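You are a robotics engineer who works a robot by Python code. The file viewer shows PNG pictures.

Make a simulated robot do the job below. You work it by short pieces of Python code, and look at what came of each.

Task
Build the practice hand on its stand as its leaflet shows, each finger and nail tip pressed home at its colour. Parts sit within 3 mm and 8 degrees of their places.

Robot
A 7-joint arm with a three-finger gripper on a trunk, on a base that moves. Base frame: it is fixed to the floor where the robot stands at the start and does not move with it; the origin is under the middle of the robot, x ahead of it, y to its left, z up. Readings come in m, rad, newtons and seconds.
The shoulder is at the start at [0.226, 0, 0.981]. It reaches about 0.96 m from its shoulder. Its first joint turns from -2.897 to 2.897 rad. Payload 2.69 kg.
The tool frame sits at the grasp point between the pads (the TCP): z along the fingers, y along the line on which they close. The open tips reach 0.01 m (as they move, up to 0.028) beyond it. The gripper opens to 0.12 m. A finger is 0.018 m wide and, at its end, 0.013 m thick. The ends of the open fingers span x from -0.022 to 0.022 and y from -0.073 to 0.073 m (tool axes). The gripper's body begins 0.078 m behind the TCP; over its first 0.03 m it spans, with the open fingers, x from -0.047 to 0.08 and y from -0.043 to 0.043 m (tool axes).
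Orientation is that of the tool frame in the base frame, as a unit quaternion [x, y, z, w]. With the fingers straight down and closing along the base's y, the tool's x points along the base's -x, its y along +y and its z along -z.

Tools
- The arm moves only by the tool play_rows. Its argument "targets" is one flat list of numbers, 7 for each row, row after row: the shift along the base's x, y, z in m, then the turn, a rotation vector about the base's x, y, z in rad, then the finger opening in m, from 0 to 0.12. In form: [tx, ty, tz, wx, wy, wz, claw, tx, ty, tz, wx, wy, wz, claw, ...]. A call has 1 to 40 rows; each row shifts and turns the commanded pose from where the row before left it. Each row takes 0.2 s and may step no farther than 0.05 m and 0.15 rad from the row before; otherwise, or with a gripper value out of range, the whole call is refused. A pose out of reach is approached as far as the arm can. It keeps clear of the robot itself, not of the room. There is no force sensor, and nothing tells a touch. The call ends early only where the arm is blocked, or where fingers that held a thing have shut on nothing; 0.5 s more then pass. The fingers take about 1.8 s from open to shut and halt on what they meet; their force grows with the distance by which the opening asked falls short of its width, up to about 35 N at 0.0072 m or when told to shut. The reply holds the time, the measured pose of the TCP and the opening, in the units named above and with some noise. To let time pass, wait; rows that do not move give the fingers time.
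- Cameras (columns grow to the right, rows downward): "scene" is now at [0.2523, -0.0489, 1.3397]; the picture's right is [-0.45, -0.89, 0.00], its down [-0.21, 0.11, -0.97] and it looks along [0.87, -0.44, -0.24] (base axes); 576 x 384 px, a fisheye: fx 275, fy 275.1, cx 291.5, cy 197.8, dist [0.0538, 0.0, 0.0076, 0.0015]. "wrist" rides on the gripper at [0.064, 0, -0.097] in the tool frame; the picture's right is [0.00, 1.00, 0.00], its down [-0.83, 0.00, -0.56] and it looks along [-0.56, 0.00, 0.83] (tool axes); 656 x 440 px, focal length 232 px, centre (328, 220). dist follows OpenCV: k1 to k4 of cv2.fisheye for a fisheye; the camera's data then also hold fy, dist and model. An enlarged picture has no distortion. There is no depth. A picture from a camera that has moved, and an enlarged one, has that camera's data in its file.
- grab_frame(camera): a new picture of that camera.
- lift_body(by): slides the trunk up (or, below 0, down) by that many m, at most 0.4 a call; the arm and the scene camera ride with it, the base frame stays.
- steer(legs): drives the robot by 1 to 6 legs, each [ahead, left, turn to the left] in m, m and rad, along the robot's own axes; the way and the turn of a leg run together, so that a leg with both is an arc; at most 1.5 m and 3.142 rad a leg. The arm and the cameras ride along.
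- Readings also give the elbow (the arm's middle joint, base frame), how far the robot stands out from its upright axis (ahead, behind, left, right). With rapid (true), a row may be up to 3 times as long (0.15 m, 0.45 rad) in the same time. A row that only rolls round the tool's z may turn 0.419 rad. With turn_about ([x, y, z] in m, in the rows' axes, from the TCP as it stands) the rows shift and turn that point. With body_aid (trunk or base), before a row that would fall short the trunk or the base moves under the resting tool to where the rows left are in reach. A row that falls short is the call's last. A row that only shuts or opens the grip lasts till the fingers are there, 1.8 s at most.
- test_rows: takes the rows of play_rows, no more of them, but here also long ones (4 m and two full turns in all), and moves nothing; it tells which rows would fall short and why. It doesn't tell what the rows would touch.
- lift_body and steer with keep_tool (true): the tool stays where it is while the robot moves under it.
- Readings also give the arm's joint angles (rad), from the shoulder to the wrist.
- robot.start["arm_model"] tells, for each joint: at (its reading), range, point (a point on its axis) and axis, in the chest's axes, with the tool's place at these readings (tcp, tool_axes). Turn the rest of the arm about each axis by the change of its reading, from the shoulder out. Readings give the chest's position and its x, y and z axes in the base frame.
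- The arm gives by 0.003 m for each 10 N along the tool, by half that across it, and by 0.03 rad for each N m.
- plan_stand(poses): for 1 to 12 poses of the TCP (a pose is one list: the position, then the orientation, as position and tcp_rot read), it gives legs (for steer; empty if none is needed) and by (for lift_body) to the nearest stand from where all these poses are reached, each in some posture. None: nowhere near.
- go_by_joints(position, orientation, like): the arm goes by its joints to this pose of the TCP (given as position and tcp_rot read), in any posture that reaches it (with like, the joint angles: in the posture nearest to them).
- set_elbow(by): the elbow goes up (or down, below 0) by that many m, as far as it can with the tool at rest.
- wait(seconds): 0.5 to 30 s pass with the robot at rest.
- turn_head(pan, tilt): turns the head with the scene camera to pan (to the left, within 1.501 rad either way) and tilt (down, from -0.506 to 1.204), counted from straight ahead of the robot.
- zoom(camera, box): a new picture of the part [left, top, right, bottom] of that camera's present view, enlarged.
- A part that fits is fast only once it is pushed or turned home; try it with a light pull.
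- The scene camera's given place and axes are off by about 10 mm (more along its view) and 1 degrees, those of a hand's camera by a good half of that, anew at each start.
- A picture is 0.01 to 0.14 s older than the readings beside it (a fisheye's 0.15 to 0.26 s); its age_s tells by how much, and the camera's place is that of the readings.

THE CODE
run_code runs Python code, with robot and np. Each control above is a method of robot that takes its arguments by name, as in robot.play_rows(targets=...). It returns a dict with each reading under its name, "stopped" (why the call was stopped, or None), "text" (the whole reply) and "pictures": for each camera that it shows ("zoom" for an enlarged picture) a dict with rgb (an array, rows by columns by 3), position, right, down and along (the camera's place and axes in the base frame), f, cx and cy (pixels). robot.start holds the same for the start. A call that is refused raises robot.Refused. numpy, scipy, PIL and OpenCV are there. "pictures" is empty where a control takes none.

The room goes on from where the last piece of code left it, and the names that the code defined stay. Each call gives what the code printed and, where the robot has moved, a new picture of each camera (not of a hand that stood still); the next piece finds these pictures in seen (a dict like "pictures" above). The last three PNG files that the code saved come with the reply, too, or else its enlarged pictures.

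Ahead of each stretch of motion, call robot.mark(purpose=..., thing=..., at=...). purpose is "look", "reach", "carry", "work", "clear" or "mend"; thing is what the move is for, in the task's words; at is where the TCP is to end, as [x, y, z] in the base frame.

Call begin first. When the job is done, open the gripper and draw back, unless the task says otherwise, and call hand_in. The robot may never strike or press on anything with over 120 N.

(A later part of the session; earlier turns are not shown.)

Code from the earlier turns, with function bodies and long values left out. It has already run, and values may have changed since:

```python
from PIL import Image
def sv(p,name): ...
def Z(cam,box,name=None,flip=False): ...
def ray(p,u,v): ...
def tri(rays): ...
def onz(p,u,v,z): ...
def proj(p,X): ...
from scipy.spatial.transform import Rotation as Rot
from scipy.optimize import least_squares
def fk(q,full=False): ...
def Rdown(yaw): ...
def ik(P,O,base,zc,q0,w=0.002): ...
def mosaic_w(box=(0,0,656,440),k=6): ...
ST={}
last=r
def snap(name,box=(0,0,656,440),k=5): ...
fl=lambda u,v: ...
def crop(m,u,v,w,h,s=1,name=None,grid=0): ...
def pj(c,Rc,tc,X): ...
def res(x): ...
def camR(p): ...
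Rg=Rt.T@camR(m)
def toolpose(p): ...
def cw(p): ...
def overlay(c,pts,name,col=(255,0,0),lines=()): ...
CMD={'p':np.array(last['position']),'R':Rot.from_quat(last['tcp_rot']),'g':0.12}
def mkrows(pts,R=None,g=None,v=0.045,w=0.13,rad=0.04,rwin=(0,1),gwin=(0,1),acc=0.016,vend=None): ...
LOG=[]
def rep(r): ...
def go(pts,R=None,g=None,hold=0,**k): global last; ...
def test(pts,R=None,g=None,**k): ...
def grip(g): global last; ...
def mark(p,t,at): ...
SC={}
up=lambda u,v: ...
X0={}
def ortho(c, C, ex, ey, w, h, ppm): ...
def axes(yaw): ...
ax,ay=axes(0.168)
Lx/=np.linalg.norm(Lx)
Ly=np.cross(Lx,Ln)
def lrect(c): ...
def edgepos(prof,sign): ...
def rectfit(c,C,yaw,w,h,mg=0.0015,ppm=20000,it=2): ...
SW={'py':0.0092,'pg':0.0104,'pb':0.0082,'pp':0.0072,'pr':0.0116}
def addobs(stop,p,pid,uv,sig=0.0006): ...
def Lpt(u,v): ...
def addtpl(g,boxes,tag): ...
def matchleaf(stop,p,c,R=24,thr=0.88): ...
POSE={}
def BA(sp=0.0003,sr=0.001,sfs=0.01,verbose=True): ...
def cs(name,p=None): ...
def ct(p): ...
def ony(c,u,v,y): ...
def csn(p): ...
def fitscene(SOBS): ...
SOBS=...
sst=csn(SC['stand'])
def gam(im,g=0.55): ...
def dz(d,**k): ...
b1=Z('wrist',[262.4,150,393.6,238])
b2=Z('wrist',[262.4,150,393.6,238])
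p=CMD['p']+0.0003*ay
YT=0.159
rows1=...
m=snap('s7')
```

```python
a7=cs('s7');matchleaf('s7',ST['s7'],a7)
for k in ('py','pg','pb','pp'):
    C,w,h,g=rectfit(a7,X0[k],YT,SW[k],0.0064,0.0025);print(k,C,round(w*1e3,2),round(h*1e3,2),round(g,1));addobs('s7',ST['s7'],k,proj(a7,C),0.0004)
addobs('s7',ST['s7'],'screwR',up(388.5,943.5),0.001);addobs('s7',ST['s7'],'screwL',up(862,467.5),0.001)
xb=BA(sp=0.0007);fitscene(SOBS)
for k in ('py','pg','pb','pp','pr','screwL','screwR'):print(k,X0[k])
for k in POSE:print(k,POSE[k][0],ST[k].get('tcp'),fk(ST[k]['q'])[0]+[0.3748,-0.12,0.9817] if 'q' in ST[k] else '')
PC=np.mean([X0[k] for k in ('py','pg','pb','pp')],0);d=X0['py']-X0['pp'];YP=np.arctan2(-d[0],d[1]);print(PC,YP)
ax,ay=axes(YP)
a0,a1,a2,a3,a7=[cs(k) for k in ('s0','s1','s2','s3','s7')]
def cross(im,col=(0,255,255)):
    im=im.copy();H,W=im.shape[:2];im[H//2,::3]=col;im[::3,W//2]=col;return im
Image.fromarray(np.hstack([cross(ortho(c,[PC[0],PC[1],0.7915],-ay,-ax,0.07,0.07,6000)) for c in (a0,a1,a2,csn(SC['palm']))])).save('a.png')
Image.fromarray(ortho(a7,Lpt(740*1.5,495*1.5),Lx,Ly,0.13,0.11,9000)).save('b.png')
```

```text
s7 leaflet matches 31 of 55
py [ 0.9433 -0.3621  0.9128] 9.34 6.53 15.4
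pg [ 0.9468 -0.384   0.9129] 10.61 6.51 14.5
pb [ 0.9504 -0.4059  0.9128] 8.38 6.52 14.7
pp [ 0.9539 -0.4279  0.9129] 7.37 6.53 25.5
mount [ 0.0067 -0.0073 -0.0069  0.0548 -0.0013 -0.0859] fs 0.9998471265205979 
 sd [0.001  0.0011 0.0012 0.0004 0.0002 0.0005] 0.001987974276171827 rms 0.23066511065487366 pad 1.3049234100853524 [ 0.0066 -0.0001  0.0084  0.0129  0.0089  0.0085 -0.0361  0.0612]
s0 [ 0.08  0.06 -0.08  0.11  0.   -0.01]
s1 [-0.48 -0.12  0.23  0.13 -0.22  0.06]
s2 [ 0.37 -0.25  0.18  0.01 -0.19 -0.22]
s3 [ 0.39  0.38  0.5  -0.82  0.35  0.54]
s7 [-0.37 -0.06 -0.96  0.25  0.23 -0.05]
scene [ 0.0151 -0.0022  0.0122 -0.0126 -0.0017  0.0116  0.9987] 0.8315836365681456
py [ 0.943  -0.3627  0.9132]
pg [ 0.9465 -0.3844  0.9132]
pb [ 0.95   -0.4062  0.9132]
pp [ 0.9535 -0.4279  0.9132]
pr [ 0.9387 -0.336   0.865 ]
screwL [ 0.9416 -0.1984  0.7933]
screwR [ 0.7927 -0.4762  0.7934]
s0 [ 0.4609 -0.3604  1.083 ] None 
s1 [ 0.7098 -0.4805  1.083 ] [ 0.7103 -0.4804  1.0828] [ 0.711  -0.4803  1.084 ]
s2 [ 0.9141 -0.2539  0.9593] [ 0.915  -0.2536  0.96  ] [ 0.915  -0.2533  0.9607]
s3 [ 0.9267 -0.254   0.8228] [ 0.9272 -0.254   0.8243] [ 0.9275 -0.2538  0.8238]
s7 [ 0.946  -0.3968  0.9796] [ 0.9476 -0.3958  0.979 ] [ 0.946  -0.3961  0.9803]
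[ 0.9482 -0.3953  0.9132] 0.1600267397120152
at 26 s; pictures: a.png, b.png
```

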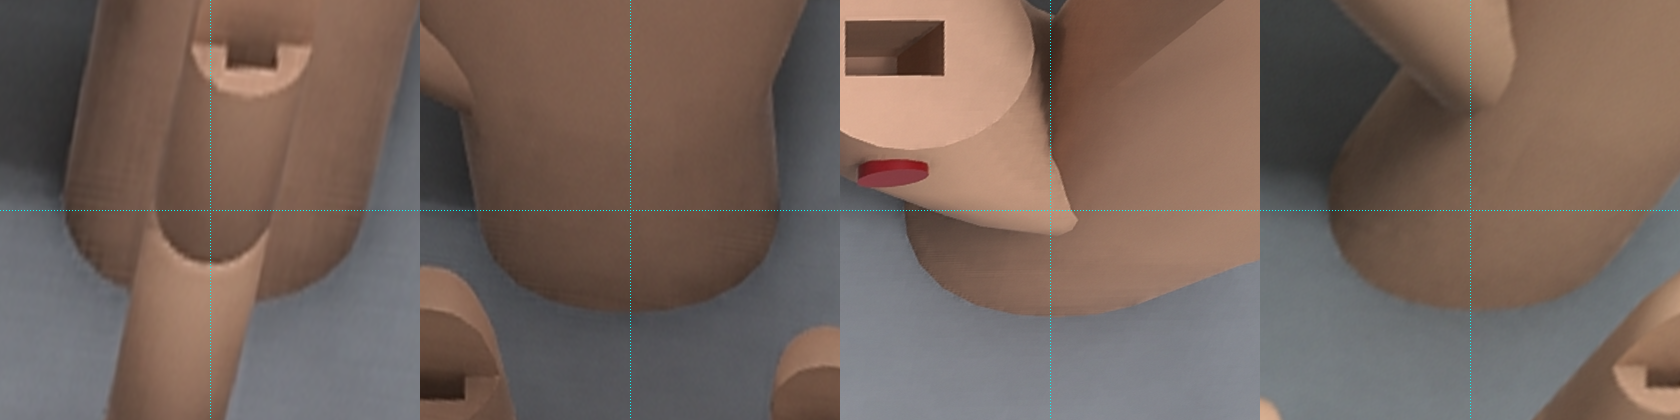

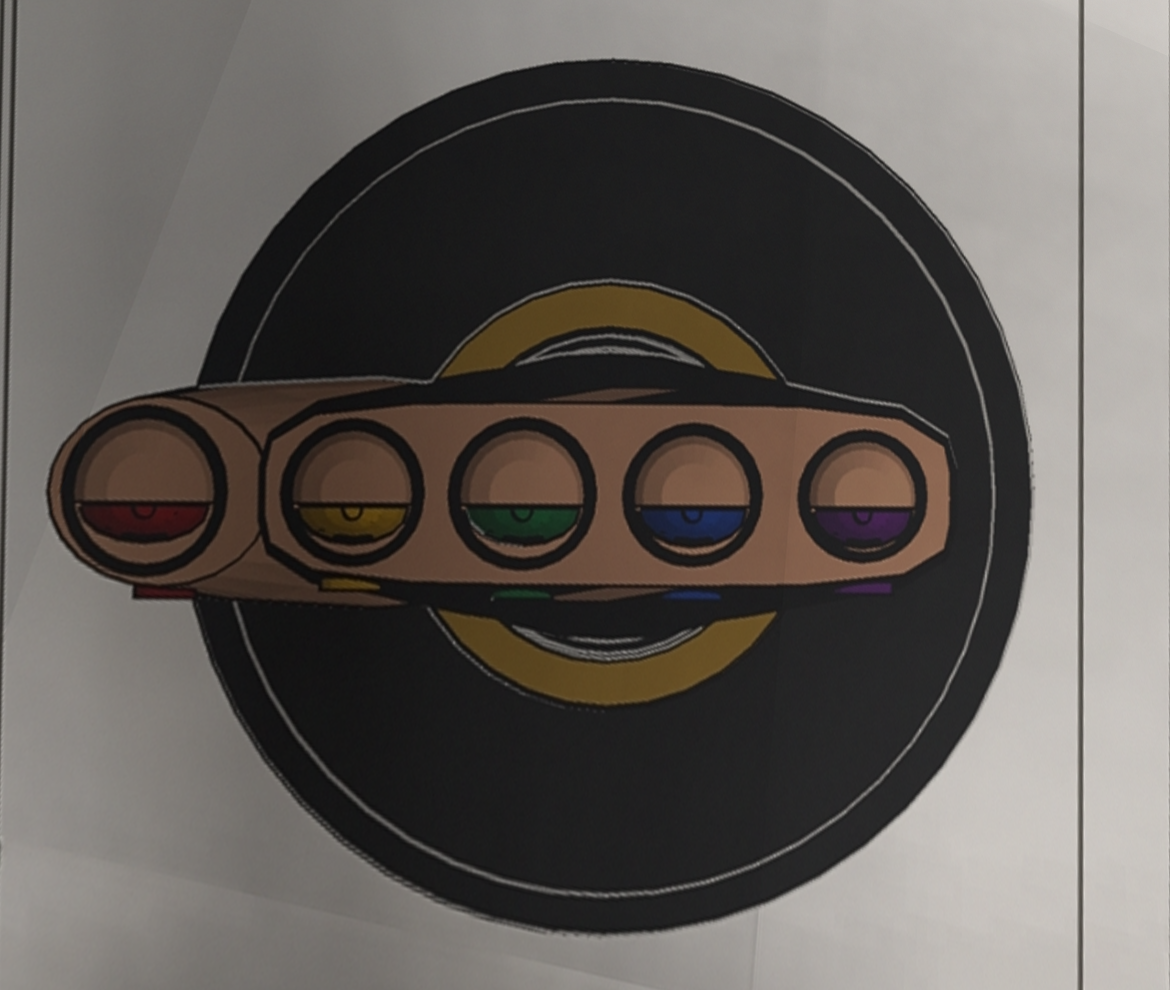

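```python
ks=[k for k in ST if 'tcp' in ST[k]]
tgs=np.array([Rot.from_quat(ST[k]['rot']).as_matrix().T@(ST[k]['position']-ST[k]['tcp']) for k in ks]);print(tgs.mean(0),tgs.std(0))
Rgs=Rot.from_matrix([Rot.from_quat(ST[k]['rot']).as_matrix().T@camR(ST[k]) for k in ks]);print((Rgs*Rot.from_matrix(Rg).inv()).as_rotvec())
Rg=Rgs.mean().as_matrix();tg=tgs.mean(0)
xb=BA(sp=0.0007);fitscene(SOBS)
PC=np.mean([X0[k] for k in ('py','pg','pb','pp')],0);d=X0['py']-X0['pp'];YP=np.arctan2(-d[0],d[1]);print(PC,YP,POSE['s7'][0],np.linalg.norm(d))
ax,ay=axes(YP)
PM={k:np.array([(X0[k]-PC)@ax,(X0[k]-PC)@ay,X0[k][2]-PC[2]]) for k in SW};print(PM)
tgt=[PC[0]+0.0003,PC[1],0.916]
mark('reach','palm',tgt)
go([tgt],Rdown(YP+np.pi/2),0.040)
m=snap('s8');a8=cs('s8');print(a8['T'][0])
for k in ('py','pg','pb','pp'):
    C,w,h,g=rectfit(a8,X0[k],YP,SW[k],0.0064,0.0025);print(k,C-X0[k],round(w*1e3,2),round(h*1e3,2),round(g,1),a8['T'][1].T@(C-a8['T'][0]))
Z('scene',[322,150,402,230],'a.png')
```

```text
[ 0.0638 -0.0001 -0.0971] [0.0006 0.0006 0.001 ]
[[ 0.      0.      0.    ]
 [ 0.0029 -0.0009  0.0009]
 [-0.0014 -0.0037 -0.0008]
 [ 0.0003 -0.0021 -0.0003]
 [ 0.001  -0.0014  0.0001]
 [ 0.0003 -0.001  -0.0016]
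 [-0.0007 -0.0023 -0.0002]]
mount [ 0.0069 -0.0088 -0.007   0.0552 -0.0013 -0.086 ] fs 0.9997307651480775 
 sd [0.001  0.0011 0.0012 0.0004 0.0002 0.0005] 0.001989679488687424 rms 0.23288027319320256 pad 1.4261621754286375 [ 0.0068 -0.0003  0.0084  0.0129  0.009   0.0085 -0.0359  0.0616]
s0 [ 0.12  0.21 -0.08  0.18 -0.03  0.1 ]
s1 [-0.5   0.17  0.15  0.12 -0.15  0.19]
s2 [ 0.17 -0.24  0.17 -0.06 -0.23 -0.27]
s3 [ 0.17  0.38  0.62 -0.84  0.34  0.56]
s7 [ 0.02 -0.56 -0.99  0.32  0.17 -0.09]
scene [ 0.0154 -0.0017  0.0119 -0.0117 -0.0017  0.0125  0.9991] 0.8333932131521012
[ 0.9486 -0.3951  0.9141] 0.1598346468932408 [ 0.9463 -0.3963  0.9801] 0.06605480705160588
{'py': array([ 0.   ,  0.033, -0.   ]), 'pg': array([-0.   ,  0.011,  0.   ]), 'pb': array([-0.   , -0.011, -0.   ]), 'pp': array([ 0.   , -0.033, -0.   ]), 'pr': array([ 0.    ,  0.06  , -0.0481])}
t 27.0 stop None pos [0.9498, -0.3931, 0.9165] err mm [0.9 2.  0.5] rot err [0.0013 0.0015 0.0015] gap 0.0398 q [-0.276, 1.955, 1.532, 1.504, 1.189, 1.632, 0.161] chest z 0.981
[ 0.9498 -0.3925  0.9164]
py [0.0005 0.0002 0.    ] 9.22 6.45 17.4 [-0.0307  0.001   0.0023]
pg [0.0005 0.0003 0.    ] 10.43 6.45 15.0 [-0.0088  0.001   0.0023]
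pb [0.0005 0.0004 0.    ] 8.29 6.49 5.6 [0.013  0.0011 0.0023]
pp [0.0005 0.0005 0.    ] 7.3 6.51 18.9 [0.035  0.0011 0.0023]
at 27 s; pictures: scene, wrist, a.png
```

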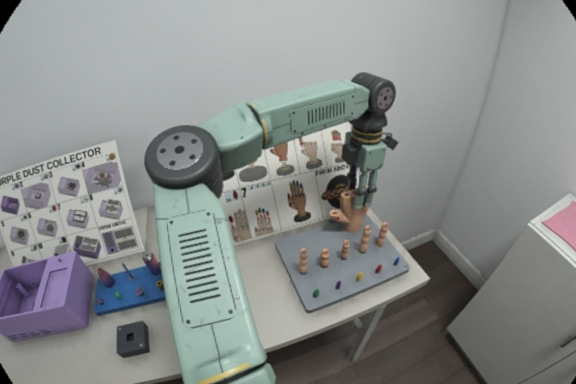

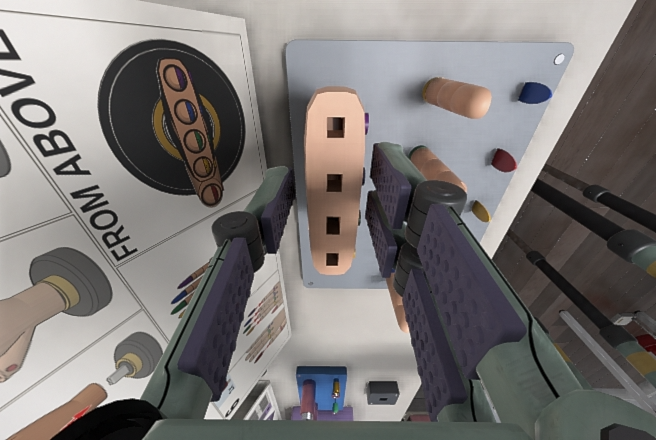

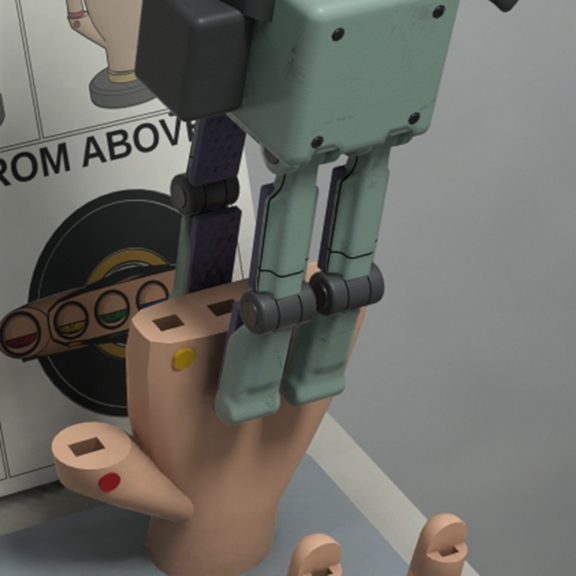

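```python
def wait(s=0.5):
    global last
    last=robot.wait(seconds=s);rep(last)
def palm_rel(name,PCw,yaw,keys=('py','pg','pb','pp'),pr=True):
    c=cs(name);ax,ay=axes(yaw);o=[]
    for k in keys:
        X=PCw+PM[k][1]*ay+[0,0,PM[k][2]]
        C,w,h,g=rectfit(c,X,yaw,SW[k],0.0064,0.0025);o.append(C)
        if pr:print(k,((C-X)*1000).round(2),round(w*1e3,2),round(h*1e3,2),round(g,1),(c['T'][1].T@(C-c['T'][0])*1000).round(2))
    return np.array(o)
for i in range(2):
    wait(0.5);snap('t',(262.4,88,393.6,352));palm_rel('t',PC,YP)
```

```text
t 27.5 stop None pos [0.9499, -0.3932, 0.9167] err mm [1.  1.9 0.7] rot err [0.0013 0.0015 0.0002] gap 0.0398 q [-0.276, 1.955, 1.532, 1.504, 1.189, 1.634, 0.161] chest z 0.981
py [0.38 0.16 0.  ] 9.19 6.48 20.6 [-30.83   1.13   2.54]
pg [0.34 0.28 0.  ] 10.45 6.46 13.5 [-8.95  1.17  2.52]
pb [0.3  0.42 0.  ] 8.29 6.48 6.4 [12.94  1.2   2.53]
pp [0.29 0.53 0.  ] 7.29 6.51 18.5 [34.85  1.2   2.52]
t 28.0 stop None pos [0.9499, -0.3932, 0.9167] err mm [1.  1.9 0.7] rot err [0.0013 0.0015 0.0002] gap 0.0398 q [-0.276, 1.955, 1.532, 1.504, 1.189, 1.634, 0.161] chest z 0.981
py [0.4  0.12 0.  ] 9.23 6.48 18.5 [-30.78   1.13   2.55]
pg [0.35 0.24 0.  ] 10.42 6.46 13.6 [-8.9   1.17  2.53]
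pb [0.31 0.38 0.  ] 8.27 6.48 5.9 [12.98  1.2   2.53]
pp [0.31 0.51 0.  ] 7.29 6.51 19.4 [34.88  1.2   2.53]
at 28 s; pictures: scene, wrist, 268_zoom.png, 269_zoom.png, 270_zoom.png
```

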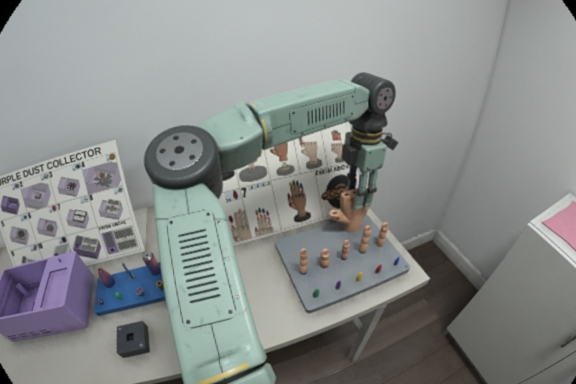

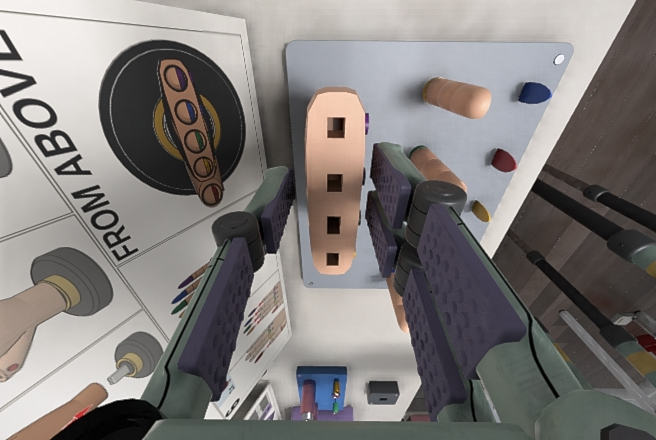

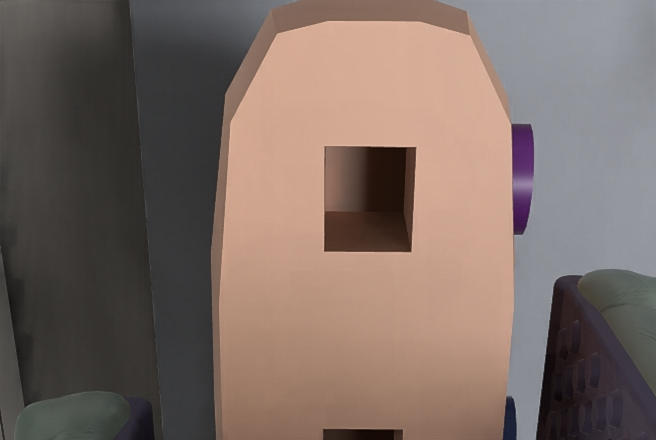

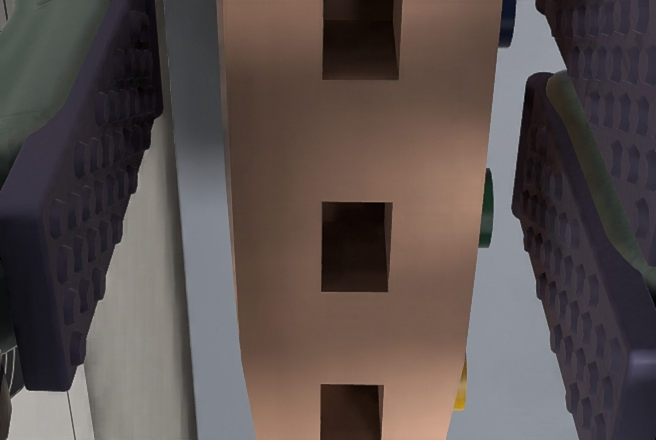

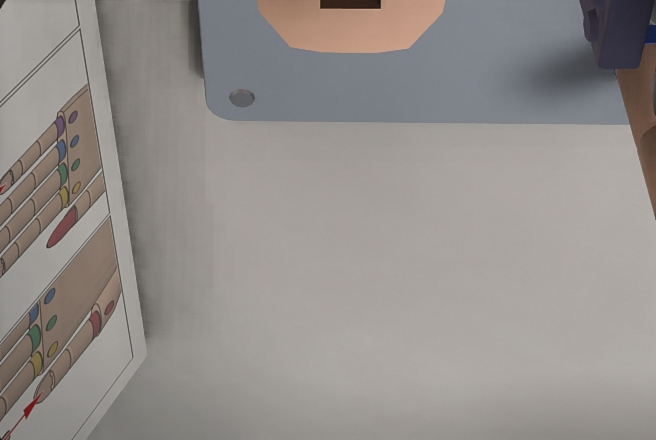

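```python
def close(g,d=(0,0,0)):
    global last
    d=np.array(d,float);rows=[]
    if np.linalg.norm(d)>0: rows+=list(map(float,d))+[0,0,0,float(CMD['g'])]
    rows+=[0,0,0,0,0,0,float(g)]
    last=robot.play_rows(targets=rows);CMD['p']=CMD['p']+d;CMD['g']=g;rep(last)
    if last['stopped']:print(last['text'])
close(0.015,-0.0011*ax-0.0015*ay)
snap('s9',(196.8,0,459.2,352));palm_rel('s9',PC,YP)
Z('scene',[322,160,402,240],'a.png')
```

```text
t 29.0 stop None pos [0.9485, -0.3951, 0.9165] err mm [0.4 1.7 0.5] rot err [0.0013 0.0015 0.0002] gap 0.0286 q [-0.269, 1.953, 1.534, 1.503, 1.19, 1.632, 0.157] chest z 0.981
py [ 0.28 -1.59  0.  ] 9.17 6.43 18.8 [-32.79  -0.08   1.22]
pg [ 0.21 -1.4   0.  ] 10.38 6.43 10.6 [-10.98  -0.04   1.21]
pb [ 0.16 -1.2   0.  ] 8.26 6.44 8.1 [10.83 -0.02  1.21]
pp [ 0.12 -1.02  0.  ] 7.28 6.49 22.9 [32.67 -0.01  1.22]
at 29 s; pictures: scene, wrist, a.png
```

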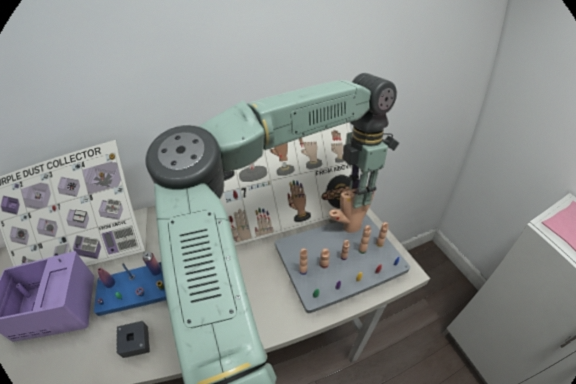

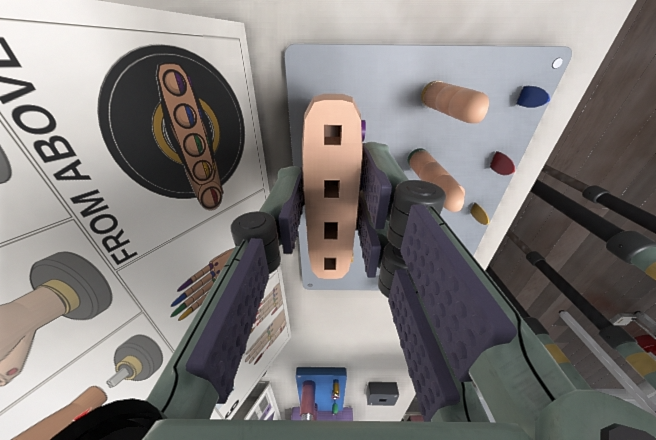

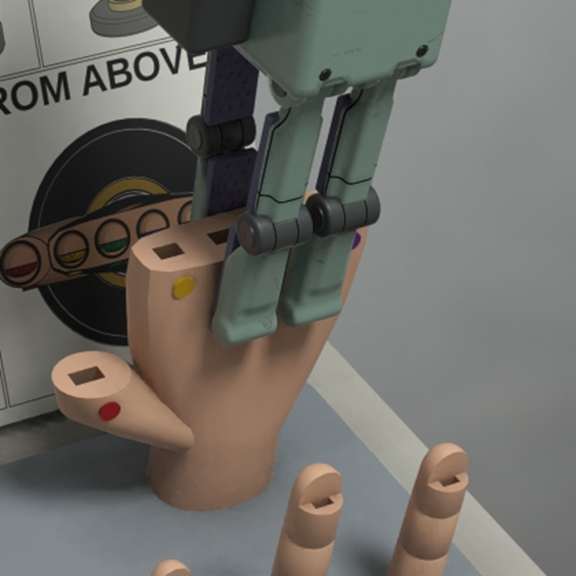

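```python
SC['palmheld']=Z('scene',[322,170,392,240])
pts=[CMD['p']+[0,0,0.09],[0.915,-0.05,1.01],[0.985,0.056,1.005],[1.0495,0.0665,0.995],[1.0495,0.0665,0.968]]
test(pts,rad=0.045)
mark('carry','palm',[1.0495,0.0665,0.934])
go(pts,Rdown(0.158+np.pi/2),rad=0.045,acc=0.009,v=0.04)
m=snap('s10');Image.fromarray(m['rgb'][::-1,::-1]).resize((1640,1100)).save('a.png')
sp10=Z('scene',[130,150,230,250],'b.png')
```

```text
every row is in reach
t 33.5 stop None pos [1.0503, 0.0673, 0.9665] err mm [ 0.8  0.8 -1.5] rot err [0.0013 0.0015 0.0034] gap 0.0286 q [-0.915, 1.857, 1.367, 1.143, 1.384, 1.871, 1.122] chest z 0.981
at 33 s; pictures: scene, wrist, a.png, b.png
```

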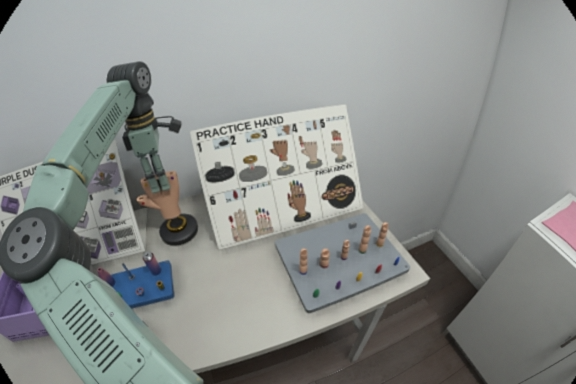

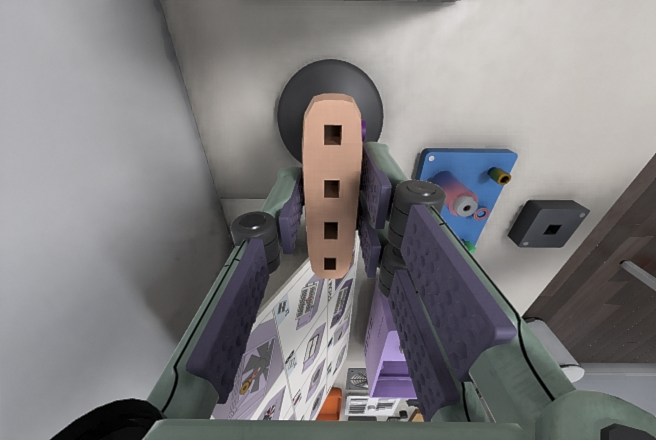

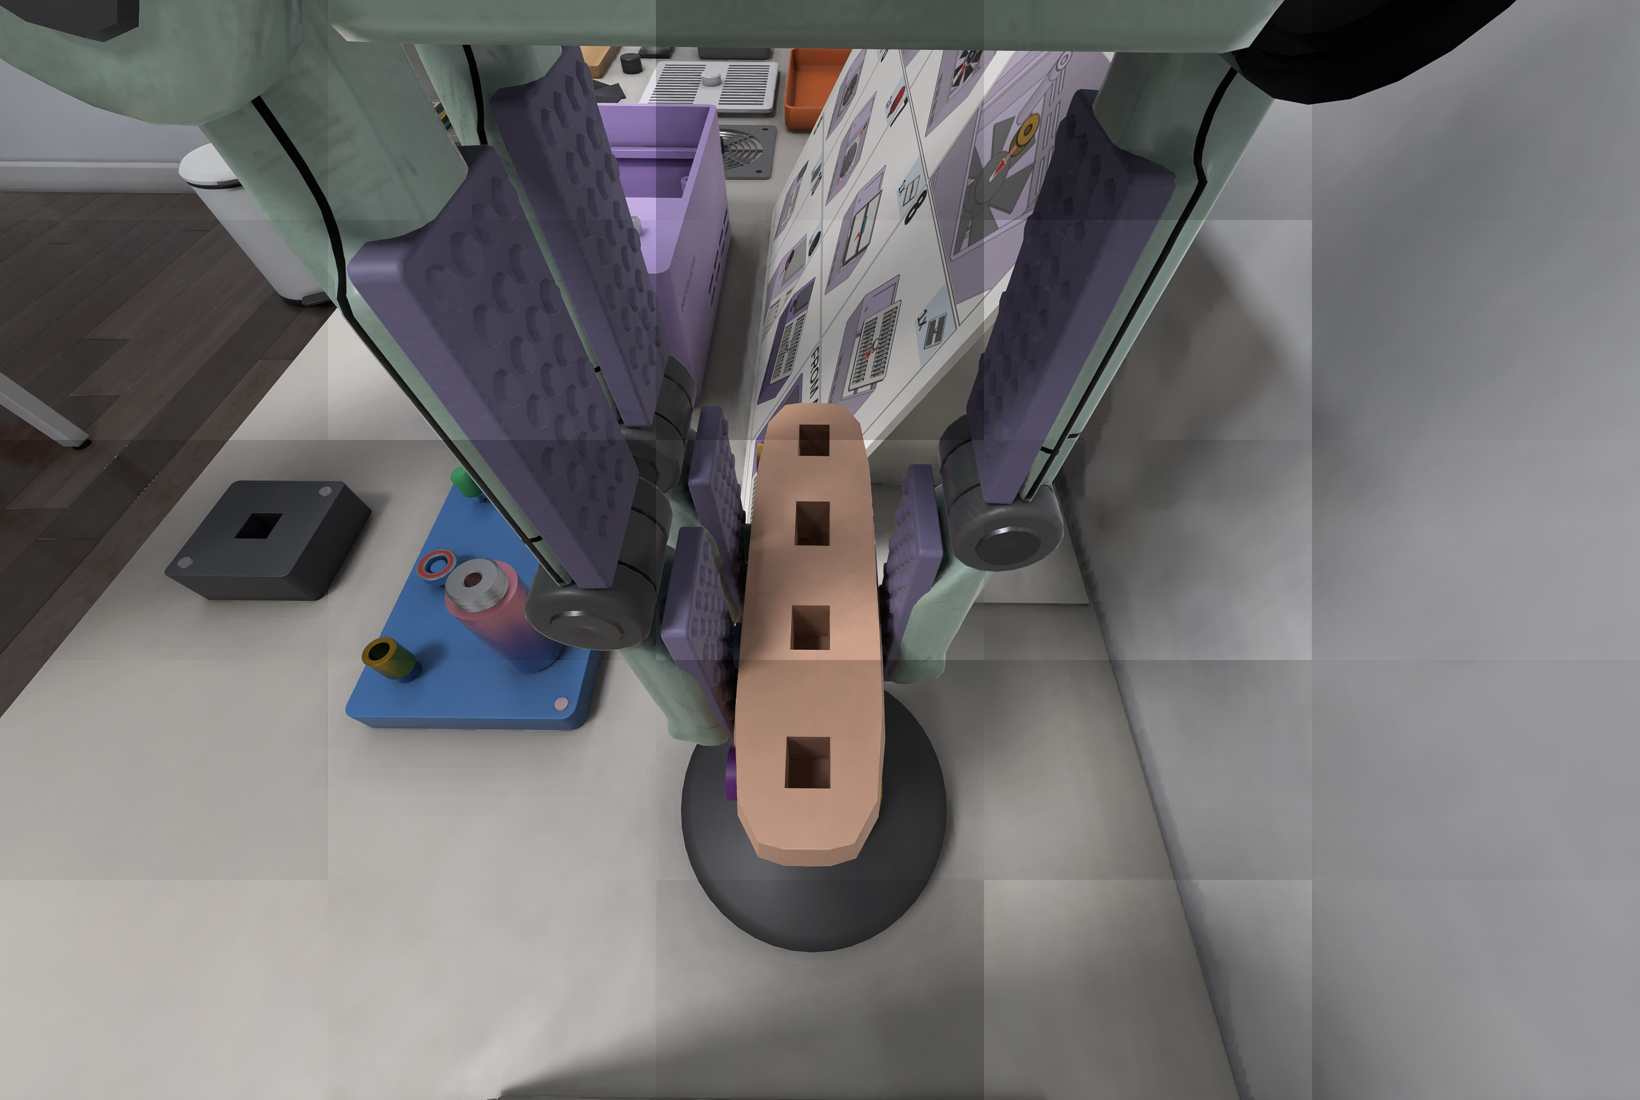

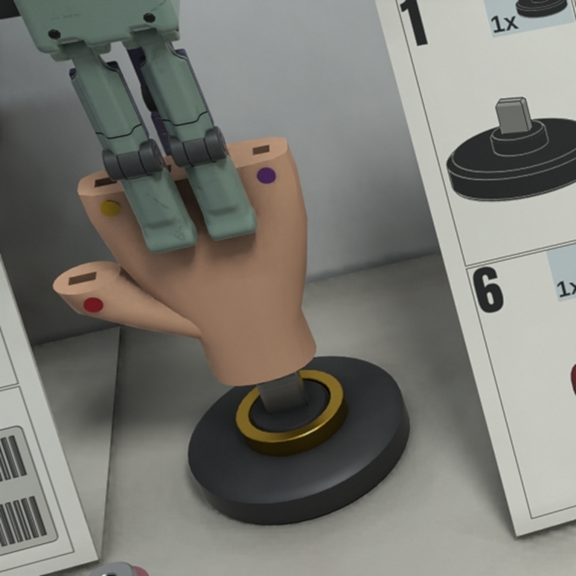

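```python
UP=np.array([0,0,1.]);YS=0.158;ax,ay=axes(YS)
a10=cs('s10');t10,R10=a10['T'];print(t10,Rot.from_matrix(R10@CMD['R'].as_matrix().T).as_rotvec())
palm_rel('s10',t10+R10@[0,0,0.002],YS)
def circfit(c,C,r0,angs,dr=0.003,sign=1):
    P=[]
    for a in angs:
        e=np.array([np.cos(a),np.sin(a),0]);im=ortho(c,np.array(C)+r0*e,e,np.cross(UP,e),2*dr,0.001,20000).astype(float).mean((0,2))
        u,g=edgepos(im,sign);P.append((np.array(C)+(r0-dr+u/20000)*e)[:2])
    P=np.array(P);s=least_squares(lambda x:np.linalg.norm(P-x[:2],axis=1)-x[2],[C[0],C[1],r0],loss='cauchy',f_scale=0.0001);return s.x,np.median(np.abs(s.fun))
SCN=np.array([1.0497,0.0662,0.7945])
print('disc wrist',circfit(a10,SCN,0.055,np.radians(np.arange(-190,25,5))))
sA=csn(Z('scene',[148,196,204,252]));sB=csn(Z('scene',[132,165,190,223]))
print('disc scene',circfit(sA,SCN,0.055,np.radians(np.r_[np.arange(-70,-10,4),np.arange(70,110,4)])),sA['position'],sst['position'])
print('disc s5',circfit(cs('s5'),SCN,0.055,np.radians(np.arange(110,270,5))))
zb=t10[2]-0.002-0.1215
Image.fromarray(np.hstack([cross(ortho(sA,[SCN[0],SCN[1],zb],-ay,-ax,0.07,0.07,8000)),cross(gam(ortho(sA,[SCN[0],SCN[1],0.8105],-ay,-ax,0.07,0.07,8000))),cross(ortho(a10,SCN,-ay,-ax,0.14,0.14,4000))])).save('a.png')
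Image.fromarray(cross(ortho(sB,[SCN[0],SCN[1],0.905],-ay,-UP,0.16,0.15,7000))).save('b.png')
Image.fromarray(np.hstack([crop(ST['s9'],ST['s9']['cx']+20,ST['s9']['cy']-430,400,460)['rgb'],crop(ST['s10'],1660,670,400,460)['rgb']])).save('c.png')
```

```text
[1.0487 0.0669 0.9659] [0.0007 0.0006 0.0027]
py [-0.13  0.57  0.  ] 9.27 6.46 15.2 [-33.61  -0.05   2.03]
pg [-0.08  0.55  0.  ] 10.49 6.51 14.5 [-11.57  -0.04   2.  ]
pb [-0.05  0.56  0.  ] 8.32 6.52 15.3 [10.45 -0.01  1.99]
pp [-0.    0.55  0.  ] 7.34 6.54 16.5 [32.49  0.    1.98]
disc wrist (array([1.0491, 0.0661, 0.0551]), np.float64(2.6797769773136138e-05))
disc scene (array([1.0504, 0.0673, 0.0551]), np.float64(2.1778945318240428e-05)) [ 0.4885 -0.1429  1.307 ] [ 0.4874 -0.1421  1.3044]
disc s5 (array([1.0499, 0.0671, 0.0554]), np.float64(3.016660776914218e-05))
at 33 s; pictures: a.png, b.png, c.png
```

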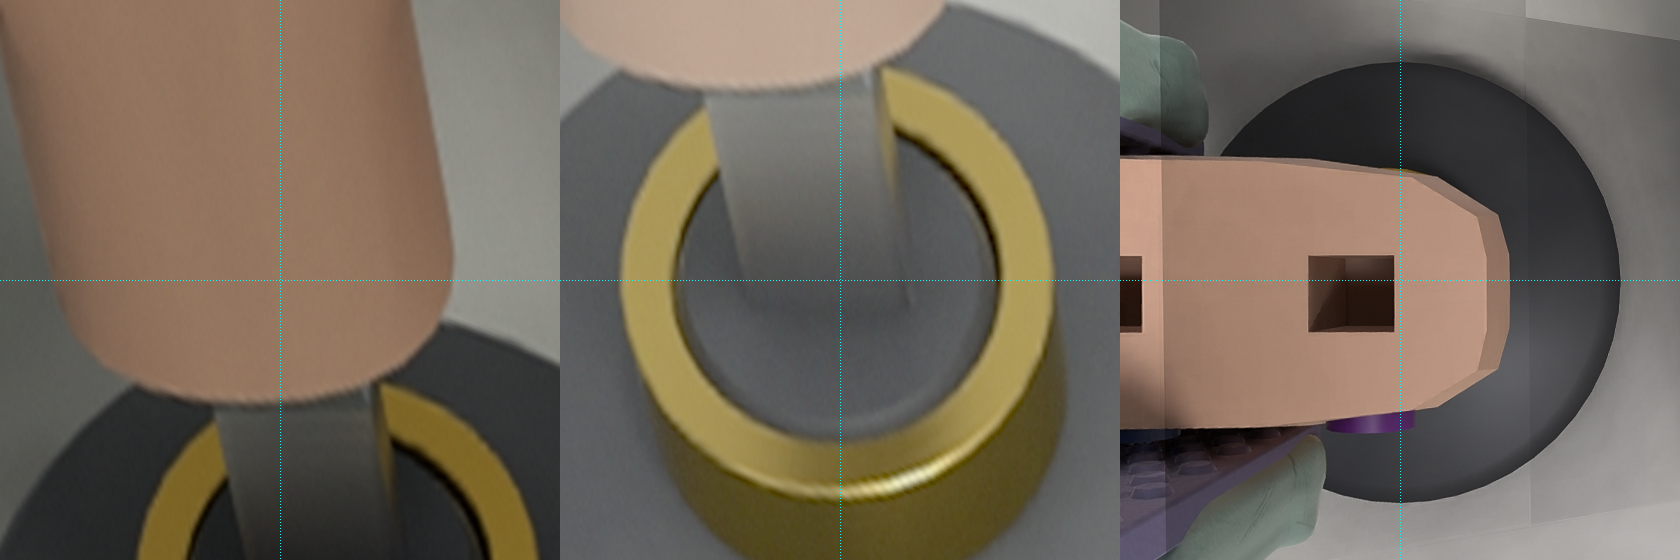

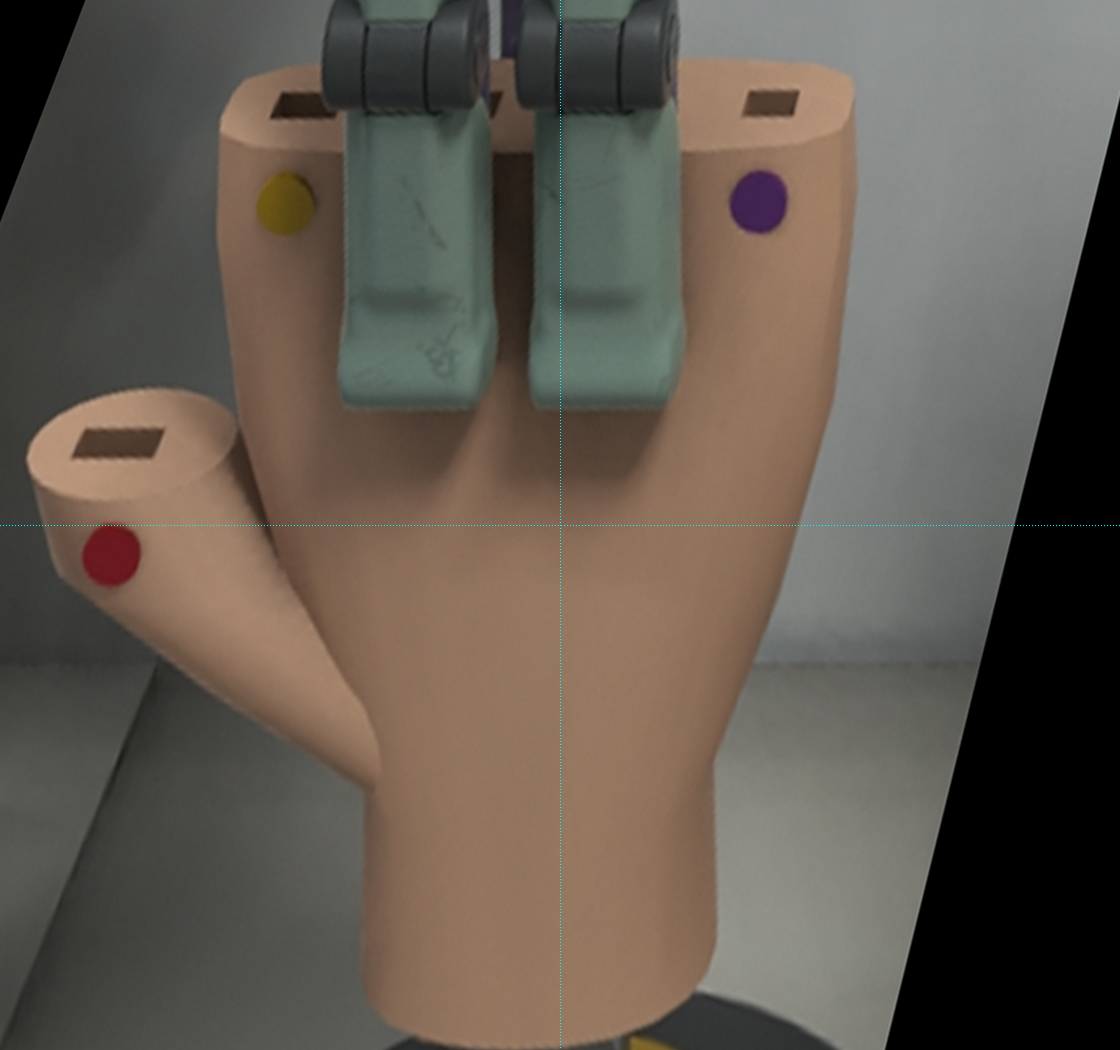

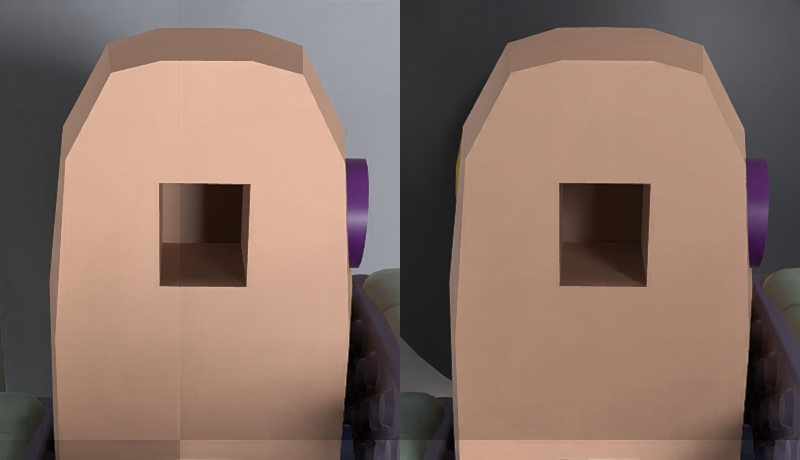

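```python
go([CMD['p']-0.002*ay+[0,0,-0.006]],v=0.004,acc=0.003)
def stand_rel(name):
    snap(name,(196.8,0,459.2,352));c=cs(name);t,R=c['T']
    d,e=circfit(c,SCN,0.055,np.radians(np.arange(-190,25,5)),dr=0.004)
    o=np.r_[d[:2],0]-t;print('tcp',t,'disc',d,'disc-tcp (ax,ay) mm',round(o@ax*1e3,2),round(o@ay*1e3,2));return c
def foot(zb):
    sA=csn(Z('scene',[148,196,204,252]))
    d,e=circfit(sA,SCN,0.055,np.radians(np.r_[np.arange(-70,-10,4),np.arange(70,110,4)]))
    C=np.array([d[0],d[1],zb+0.010]);pr=ortho(sA,C,-ay,-UP,0.064,0.004,20000).astype(float);pr=(pr[...,0]-pr[...,2]).mean(0)
    l,_=edgepos(pr[:300],1);r_,_=edgepos(pr[-300:],-1);r_+=len(pr)-300
    print('foot left of stand mm',round(-((l+r_)/2-len(pr)/2)/20,2),'width',(r_-l)/20);return sA
c=stand_rel('s11');sA=foot(c['T'][0][2]-0.1235);sv(sA,'a.png')
```

```text
t 34.6 stop None pos [1.0525, 0.0649, 0.9618] err mm [ 2.7  0.4 -0.2] rot err [0.0013 0.0015 0.0021] gap 0.0286 q [-0.911, 1.852, 1.372, 1.147, 1.388, 1.864, 1.119] chest z 0.981
tcp [1.0509 0.0649 0.9613] disc [1.0493 0.0665 0.0551] disc-tcp (ax,ay) mm -1.38 1.83
foot left of stand mm -1.78 width 50.56792480283957
at 35 s; pictures: scene, wrist, a.png
```

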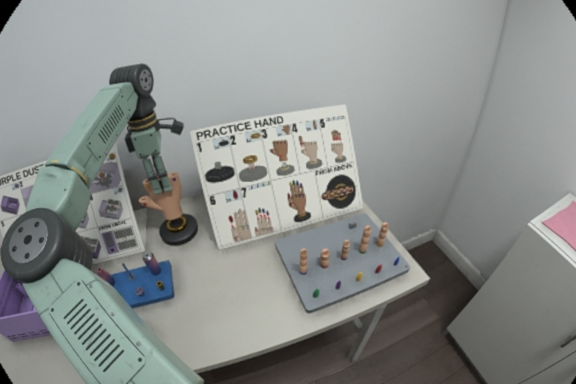

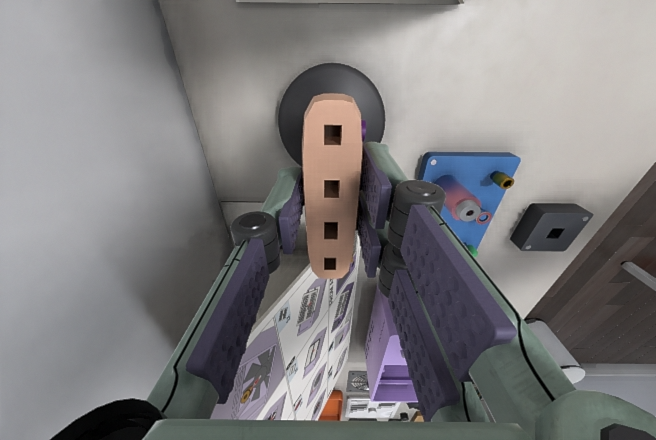

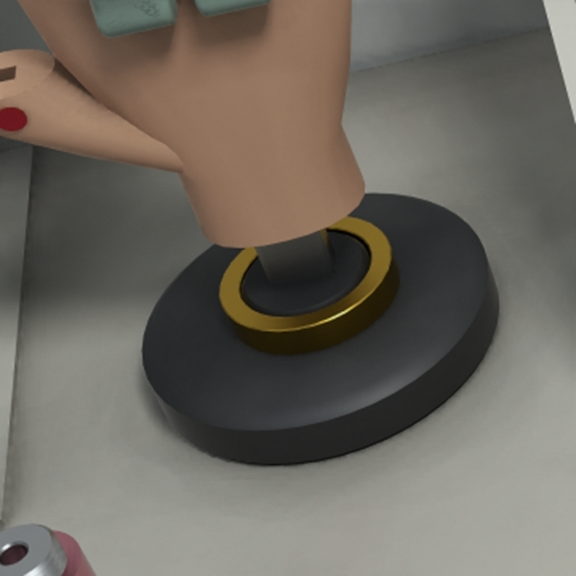

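```python
for c,r_ in LOG:
    P,O=fk(r_['joint angles']);A=np.array(r_['chest axes']).T;Pw=A@P+r_['chest position'];P0=P+[0.3748,-0.12,r_['chest position'][2]]
    print(r_['time'],'read',((r_['position']-c['p'])*1e3).round(1),'fk',((Pw-c['p'])*1e3).round(1),'fk0',((P0-c['p'])*1e3).round(1),'rot',(Rot.from_matrix(O@c['R'].as_matrix().T).as_rotvec()*1e3).round(1),r_['chest position'],np.degrees(r_['joint angles']).round(1))
for n in ('s10','s11'):
    c=cs(n);t,R=c['T'];d,e=circfit(c,SCN,0.055,np.radians(np.arange(-190,25,5)),dr=0.004);print(n,R.T@(np.r_[d[:2],SCN[2]]-t)*1e3,Rot.from_matrix(R@CMD['R'].as_matrix().T).as_rotvec())
```

```text
6.2 read [0.  0.4 0. ] fk [0.1 0.6 0.8] fk0 [0.  0.7 0.8] rot [-2.3  1.  -3.8] [0.3749, -0.1201, 0.9818] [-38.1 108.5  72.4 102.1  67.6 102.2 101.1]
7.8 read [ 0.6  0.5 -0.4] fk [0.5 0.2 1.4] fk0 [0.4 0.3 1.3] rot [-1.7 -0.3 -0.3] [0.3749, -0.1201, 0.9819] [-38.5  98.7  84.9 108.5  80.1  91.9  99.7]
12.1 read [-0.3 -0.5 -0.5] fk [-0.2  0.9 -0.4] fk0 [-0.3  1.  -0.3] rot [-0.2  1.4 -1.2] [0.3749, -0.1201, 0.9816] [-59.7 104.3  83.   79.6  77.   99.3 148.5]
13.3 read [1.4 0.3 0.3] fk [1.2 0.3 1.6] fk0 [1.  0.3 1.7] rot [-0.2 -1.8 -0.5] [0.375, -0.1201, 0.9816] [-56.3  99.8  87.2  75.6  81.2  95.  150.4]
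14.5 read [1.7 0.3 4.2] fk [0.6 0.2 4.5] fk0 [0.9 0.3 4. ] rot [ 0.6 -0.4 -0.4] [0.3744, -0.1202, 0.9819] [-56.6  98.5  88.1  76.3  82.2  93.8 150.2]
14.9 read [1.7 0.3 6.2] fk [0.4 0.2 6.7] fk0 [0.9 0.3 6. ] rot [ 0.6 -0.4 -0.4] [0.3742, -0.1202, 0.9819] [-56.6  98.5  88.1  76.3  82.2  93.8 150.2]
15.9 read [ 0.1  1.  -0.2] fk [0.  1.1 0.9] fk0 [0.  1.2 0.8] rot [1.3 0.3 1. ] [0.3748, -0.1201, 0.9816] [-56.7  98.8  88.   76.3  82.   94.  150.2]
17.0 read [ 0.5 -0.3  1.5] fk [0.4 1.  1.4] fk0 [0.3 1.1 1.5] rot [ 0.7 -2.1 -0.5] [0.3749, -0.1201, 0.9816] [-56.5 100.1  87.   75.6  81.   95.3 150.5]
18.7 read [ 0.4  0.8 10. ] fk [-1.5  1.4  9. ] fk0 [0.4 0.9 7.8] rot [ 0.8 -1.1 -0.2] [0.3727, -0.1196, 0.9807] [-56.7  98.5  88.2  76.5  82.2  93.7 150.1]
20.0 read [ 0.4 -1.4  0.6] fk [ 1.3 -0.1 -1.1] fk0 [ 0.4 -0.8 -1.1] rot [ 0.1 -0.7 -3. ] [0.3757, -0.1193, 0.9798] [-56.6  98.7  88.   76.5  82.   93.9 150.1]
20.3 read [-0.2 -0.5  0.5] fk [ 0.8  0.7 -0.6] fk0 [ 0.  -0.  -0.7] rot [-1.1  0.2  1.3] [0.3756, -0.1193, 0.9799] [-56.7  98.6  88.1  76.5  82.   93.8 150. ]
25.8 read [-0.2 -0.3 -1. ] fk [-0.9 -0.9 -0.4] fk0 [-1.8 -0.6 -0.4] rot [1.  2.3 2.5] [0.3757, -0.1203, 0.981] [-14.1 116.3  84.5  80.6  64.5  99.1  10.9]
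27.0 read [0.9 2.  0.5] fk [1.9 2.2 0.9] fk0 [1.  2.6 0.8] rot [0.2 0.5 2.6] [0.3757, -0.1204, 0.981] [-15.8 112.   87.8  86.2  68.1  93.5   9.2]
33.5 read [ 0.8  0.8 -1.5] fk [ 0.6  1.  -2.1] fk0 [-0.4  1.3 -1.9] rot [-0.6  2.4  4.9] [0.3758, -0.1204, 0.981] [-52.4 106.4  78.3  65.5  79.3 107.2  64.3]
34.6 read [ 2.7  0.4 -0.2] fk [ 2.2  0.7 -0.4] fk0 [ 1.2  1.1 -0.3] rot [1.4 1.8 2.7] [0.3758, -0.1204, 0.981] [-52.2 106.1  78.6  65.7  79.5 106.8  64.1]
s10 [  1.0431  -0.2778 171.4181] [0.0007 0.0006 0.0027]
s11 [ -1.7693   1.1656 166.7938] [0.0002 0.0013 0.0015]
at 35 s; pictures: none, as the robot has not moved
```

```python
def slow(d,n=None,hold=0,g=None,rv=(0,0,0)):
    global last
    d=np.array(d,float);n=n or max(2,int(np.ceil(np.linalg.norm(d)/0.002)));g=CMD['g'] if g is None else g;rv=np.array(rv,float)
    last=robot.play_rows(targets=(list(map(float,d/n))+list(map(float,rv/n))+[float(g)])*n+[0,0,0,0,0,0,float(g)]*hold)
    CMD.update(p=CMD['p']+d,g=g,R=Rot.from_rotvec(rv)*CMD['R']);LOG.append((dict(CMD),{k:v for k,v in last.items() if k!='pictures'}));rep(last)
    if last['stopped']:print(last['text'])
slow(0.0012*ay-0.0014*ax-0.001*UP,3)
c=stand_rel('s12');sA=foot(c['T'][0][2]-0.1235);sv(sA,'a.png')
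```

```text
t 35.3 stop None pos [1.0497, 0.067, 0.9601] err mm [ 1.5  1.5 -0.9] rot err [-0.0015  0.0013  0.0034] gap 0.0286 q [-0.92, 1.85, 1.37, 1.159, 1.388, 1.862, 1.115] chest z 0.981
tcp [1.0492 0.0656 0.9617] disc [1.0494 0.0668 0.0554] disc-tcp (ax,ay) mm 0.39 1.08
foot left of stand mm -0.63 width 50.57816061151134
at 35 s; pictures: scene, wrist, a.png
```

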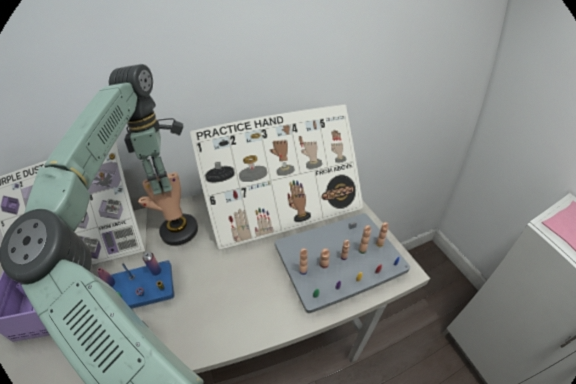

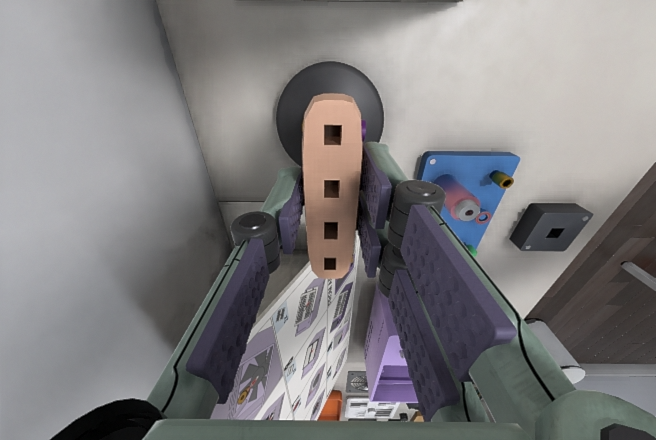

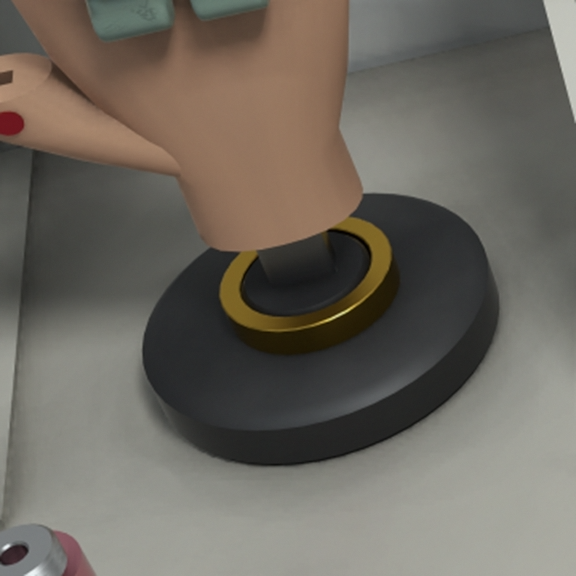

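```python
mark('work','palm',[CMD['p'][0],CMD['p'][1],0.934])
slow(0.0003*ay-0.010*UP,5)
if last['position'][2]-CMD['p'][2]<0.0025:
    slow([0,0,0.926-CMD['p'][2]],7,hold=1)
c=stand_rel('s13');Z('scene',[135,175,210,250],'a.png')
```

```text
t 37.2 stop None pos [1.0489, 0.0664, 0.9501] err mm [ 0.7  0.6 -0.9] rot err [-0.0013 -0.0015  0.0034] gap 0.0286 q [-0.93, 1.834, 1.375, 1.183, 1.395, 1.845, 1.107] chest z 0.981
t 38.9 stop None pos [1.049, 0.0655, 0.9347] err mm [ 0.8 -0.3  8.7] rot err [ 0.0002 -0.0028  0.0062] gap 0.0286 q [-0.941, 1.81, 1.388, 1.211, 1.407, 1.82, 1.096] chest z 0.9809
tcp [1.0494 0.0658 0.9353] disc [1.0494 0.0669 0.0556] disc-tcp (ax,ay) mm 0.15 1.07
at 39 s; pictures: scene, wrist, a.png
```

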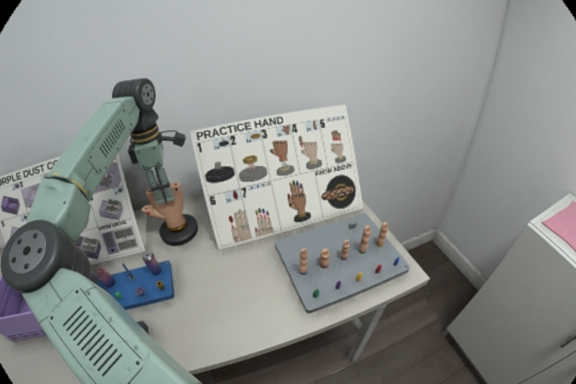

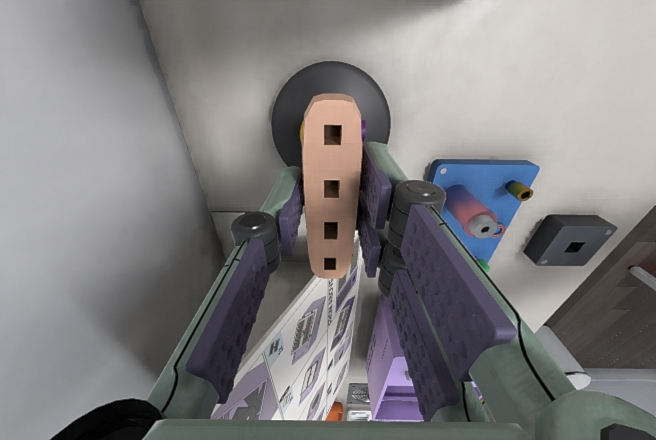

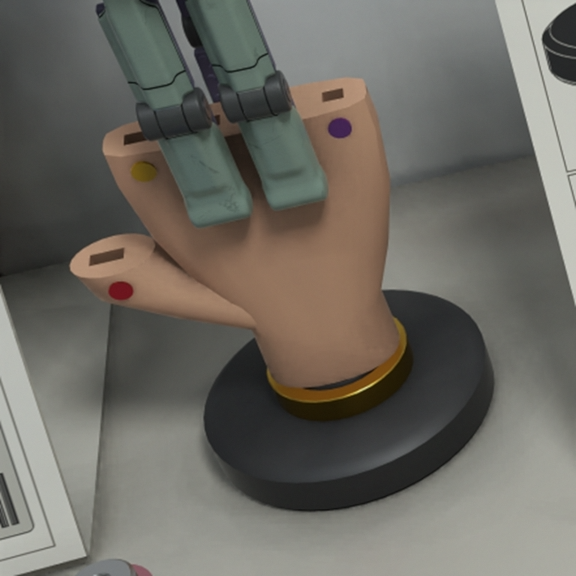

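```python
def disc_tool(name):
    c=cs(name);t,R=c['T'];C=t+R@[-0.001,0,0.1405];d,e=circfit(c,C,0.055,np.radians(np.arange(-190,25,5)),dr=0.004)
    print(name,'disc in tool',(R.T@(np.r_[d[:2],C[2]]-t)*1e3).round(2),'r',round(d[2]*1e3,3))
z0=Z('scene',[148,196,204,252])
slow([0,0,0.939-CMD['p'][2]],4,hold=1)
c=stand_rel('s14');disc_tool('s13');disc_tool('s14')
z1=Z('scene',[148,196,204,252]);Image.fromarray(np.hstack([z0['rgb'],z1['rgb']])).save('a.png')
```

```text
t 40.0 stop None pos [1.0492, 0.0655, 0.9347] err mm [ 1.  -0.3 -4.3] rot err [ 0.0015 -0.0013  0.0062] gap 0.0286 q [-0.942, 1.815, 1.386, 1.215, 1.403, 1.822, 1.094] chest z 0.9811
tcp [1.0496 0.0658 0.9353] disc [1.0494 0.0668 0.0556] disc-tcp (ax,ay) mm -0.12 1.09
s13 disc in tool [ -0.75   0.24 140.5 ] r 55.517
s14 disc in tool [ -0.74   0.24 140.5 ] r 55.514
at 40 s; pictures: scene, wrist, a.png
```

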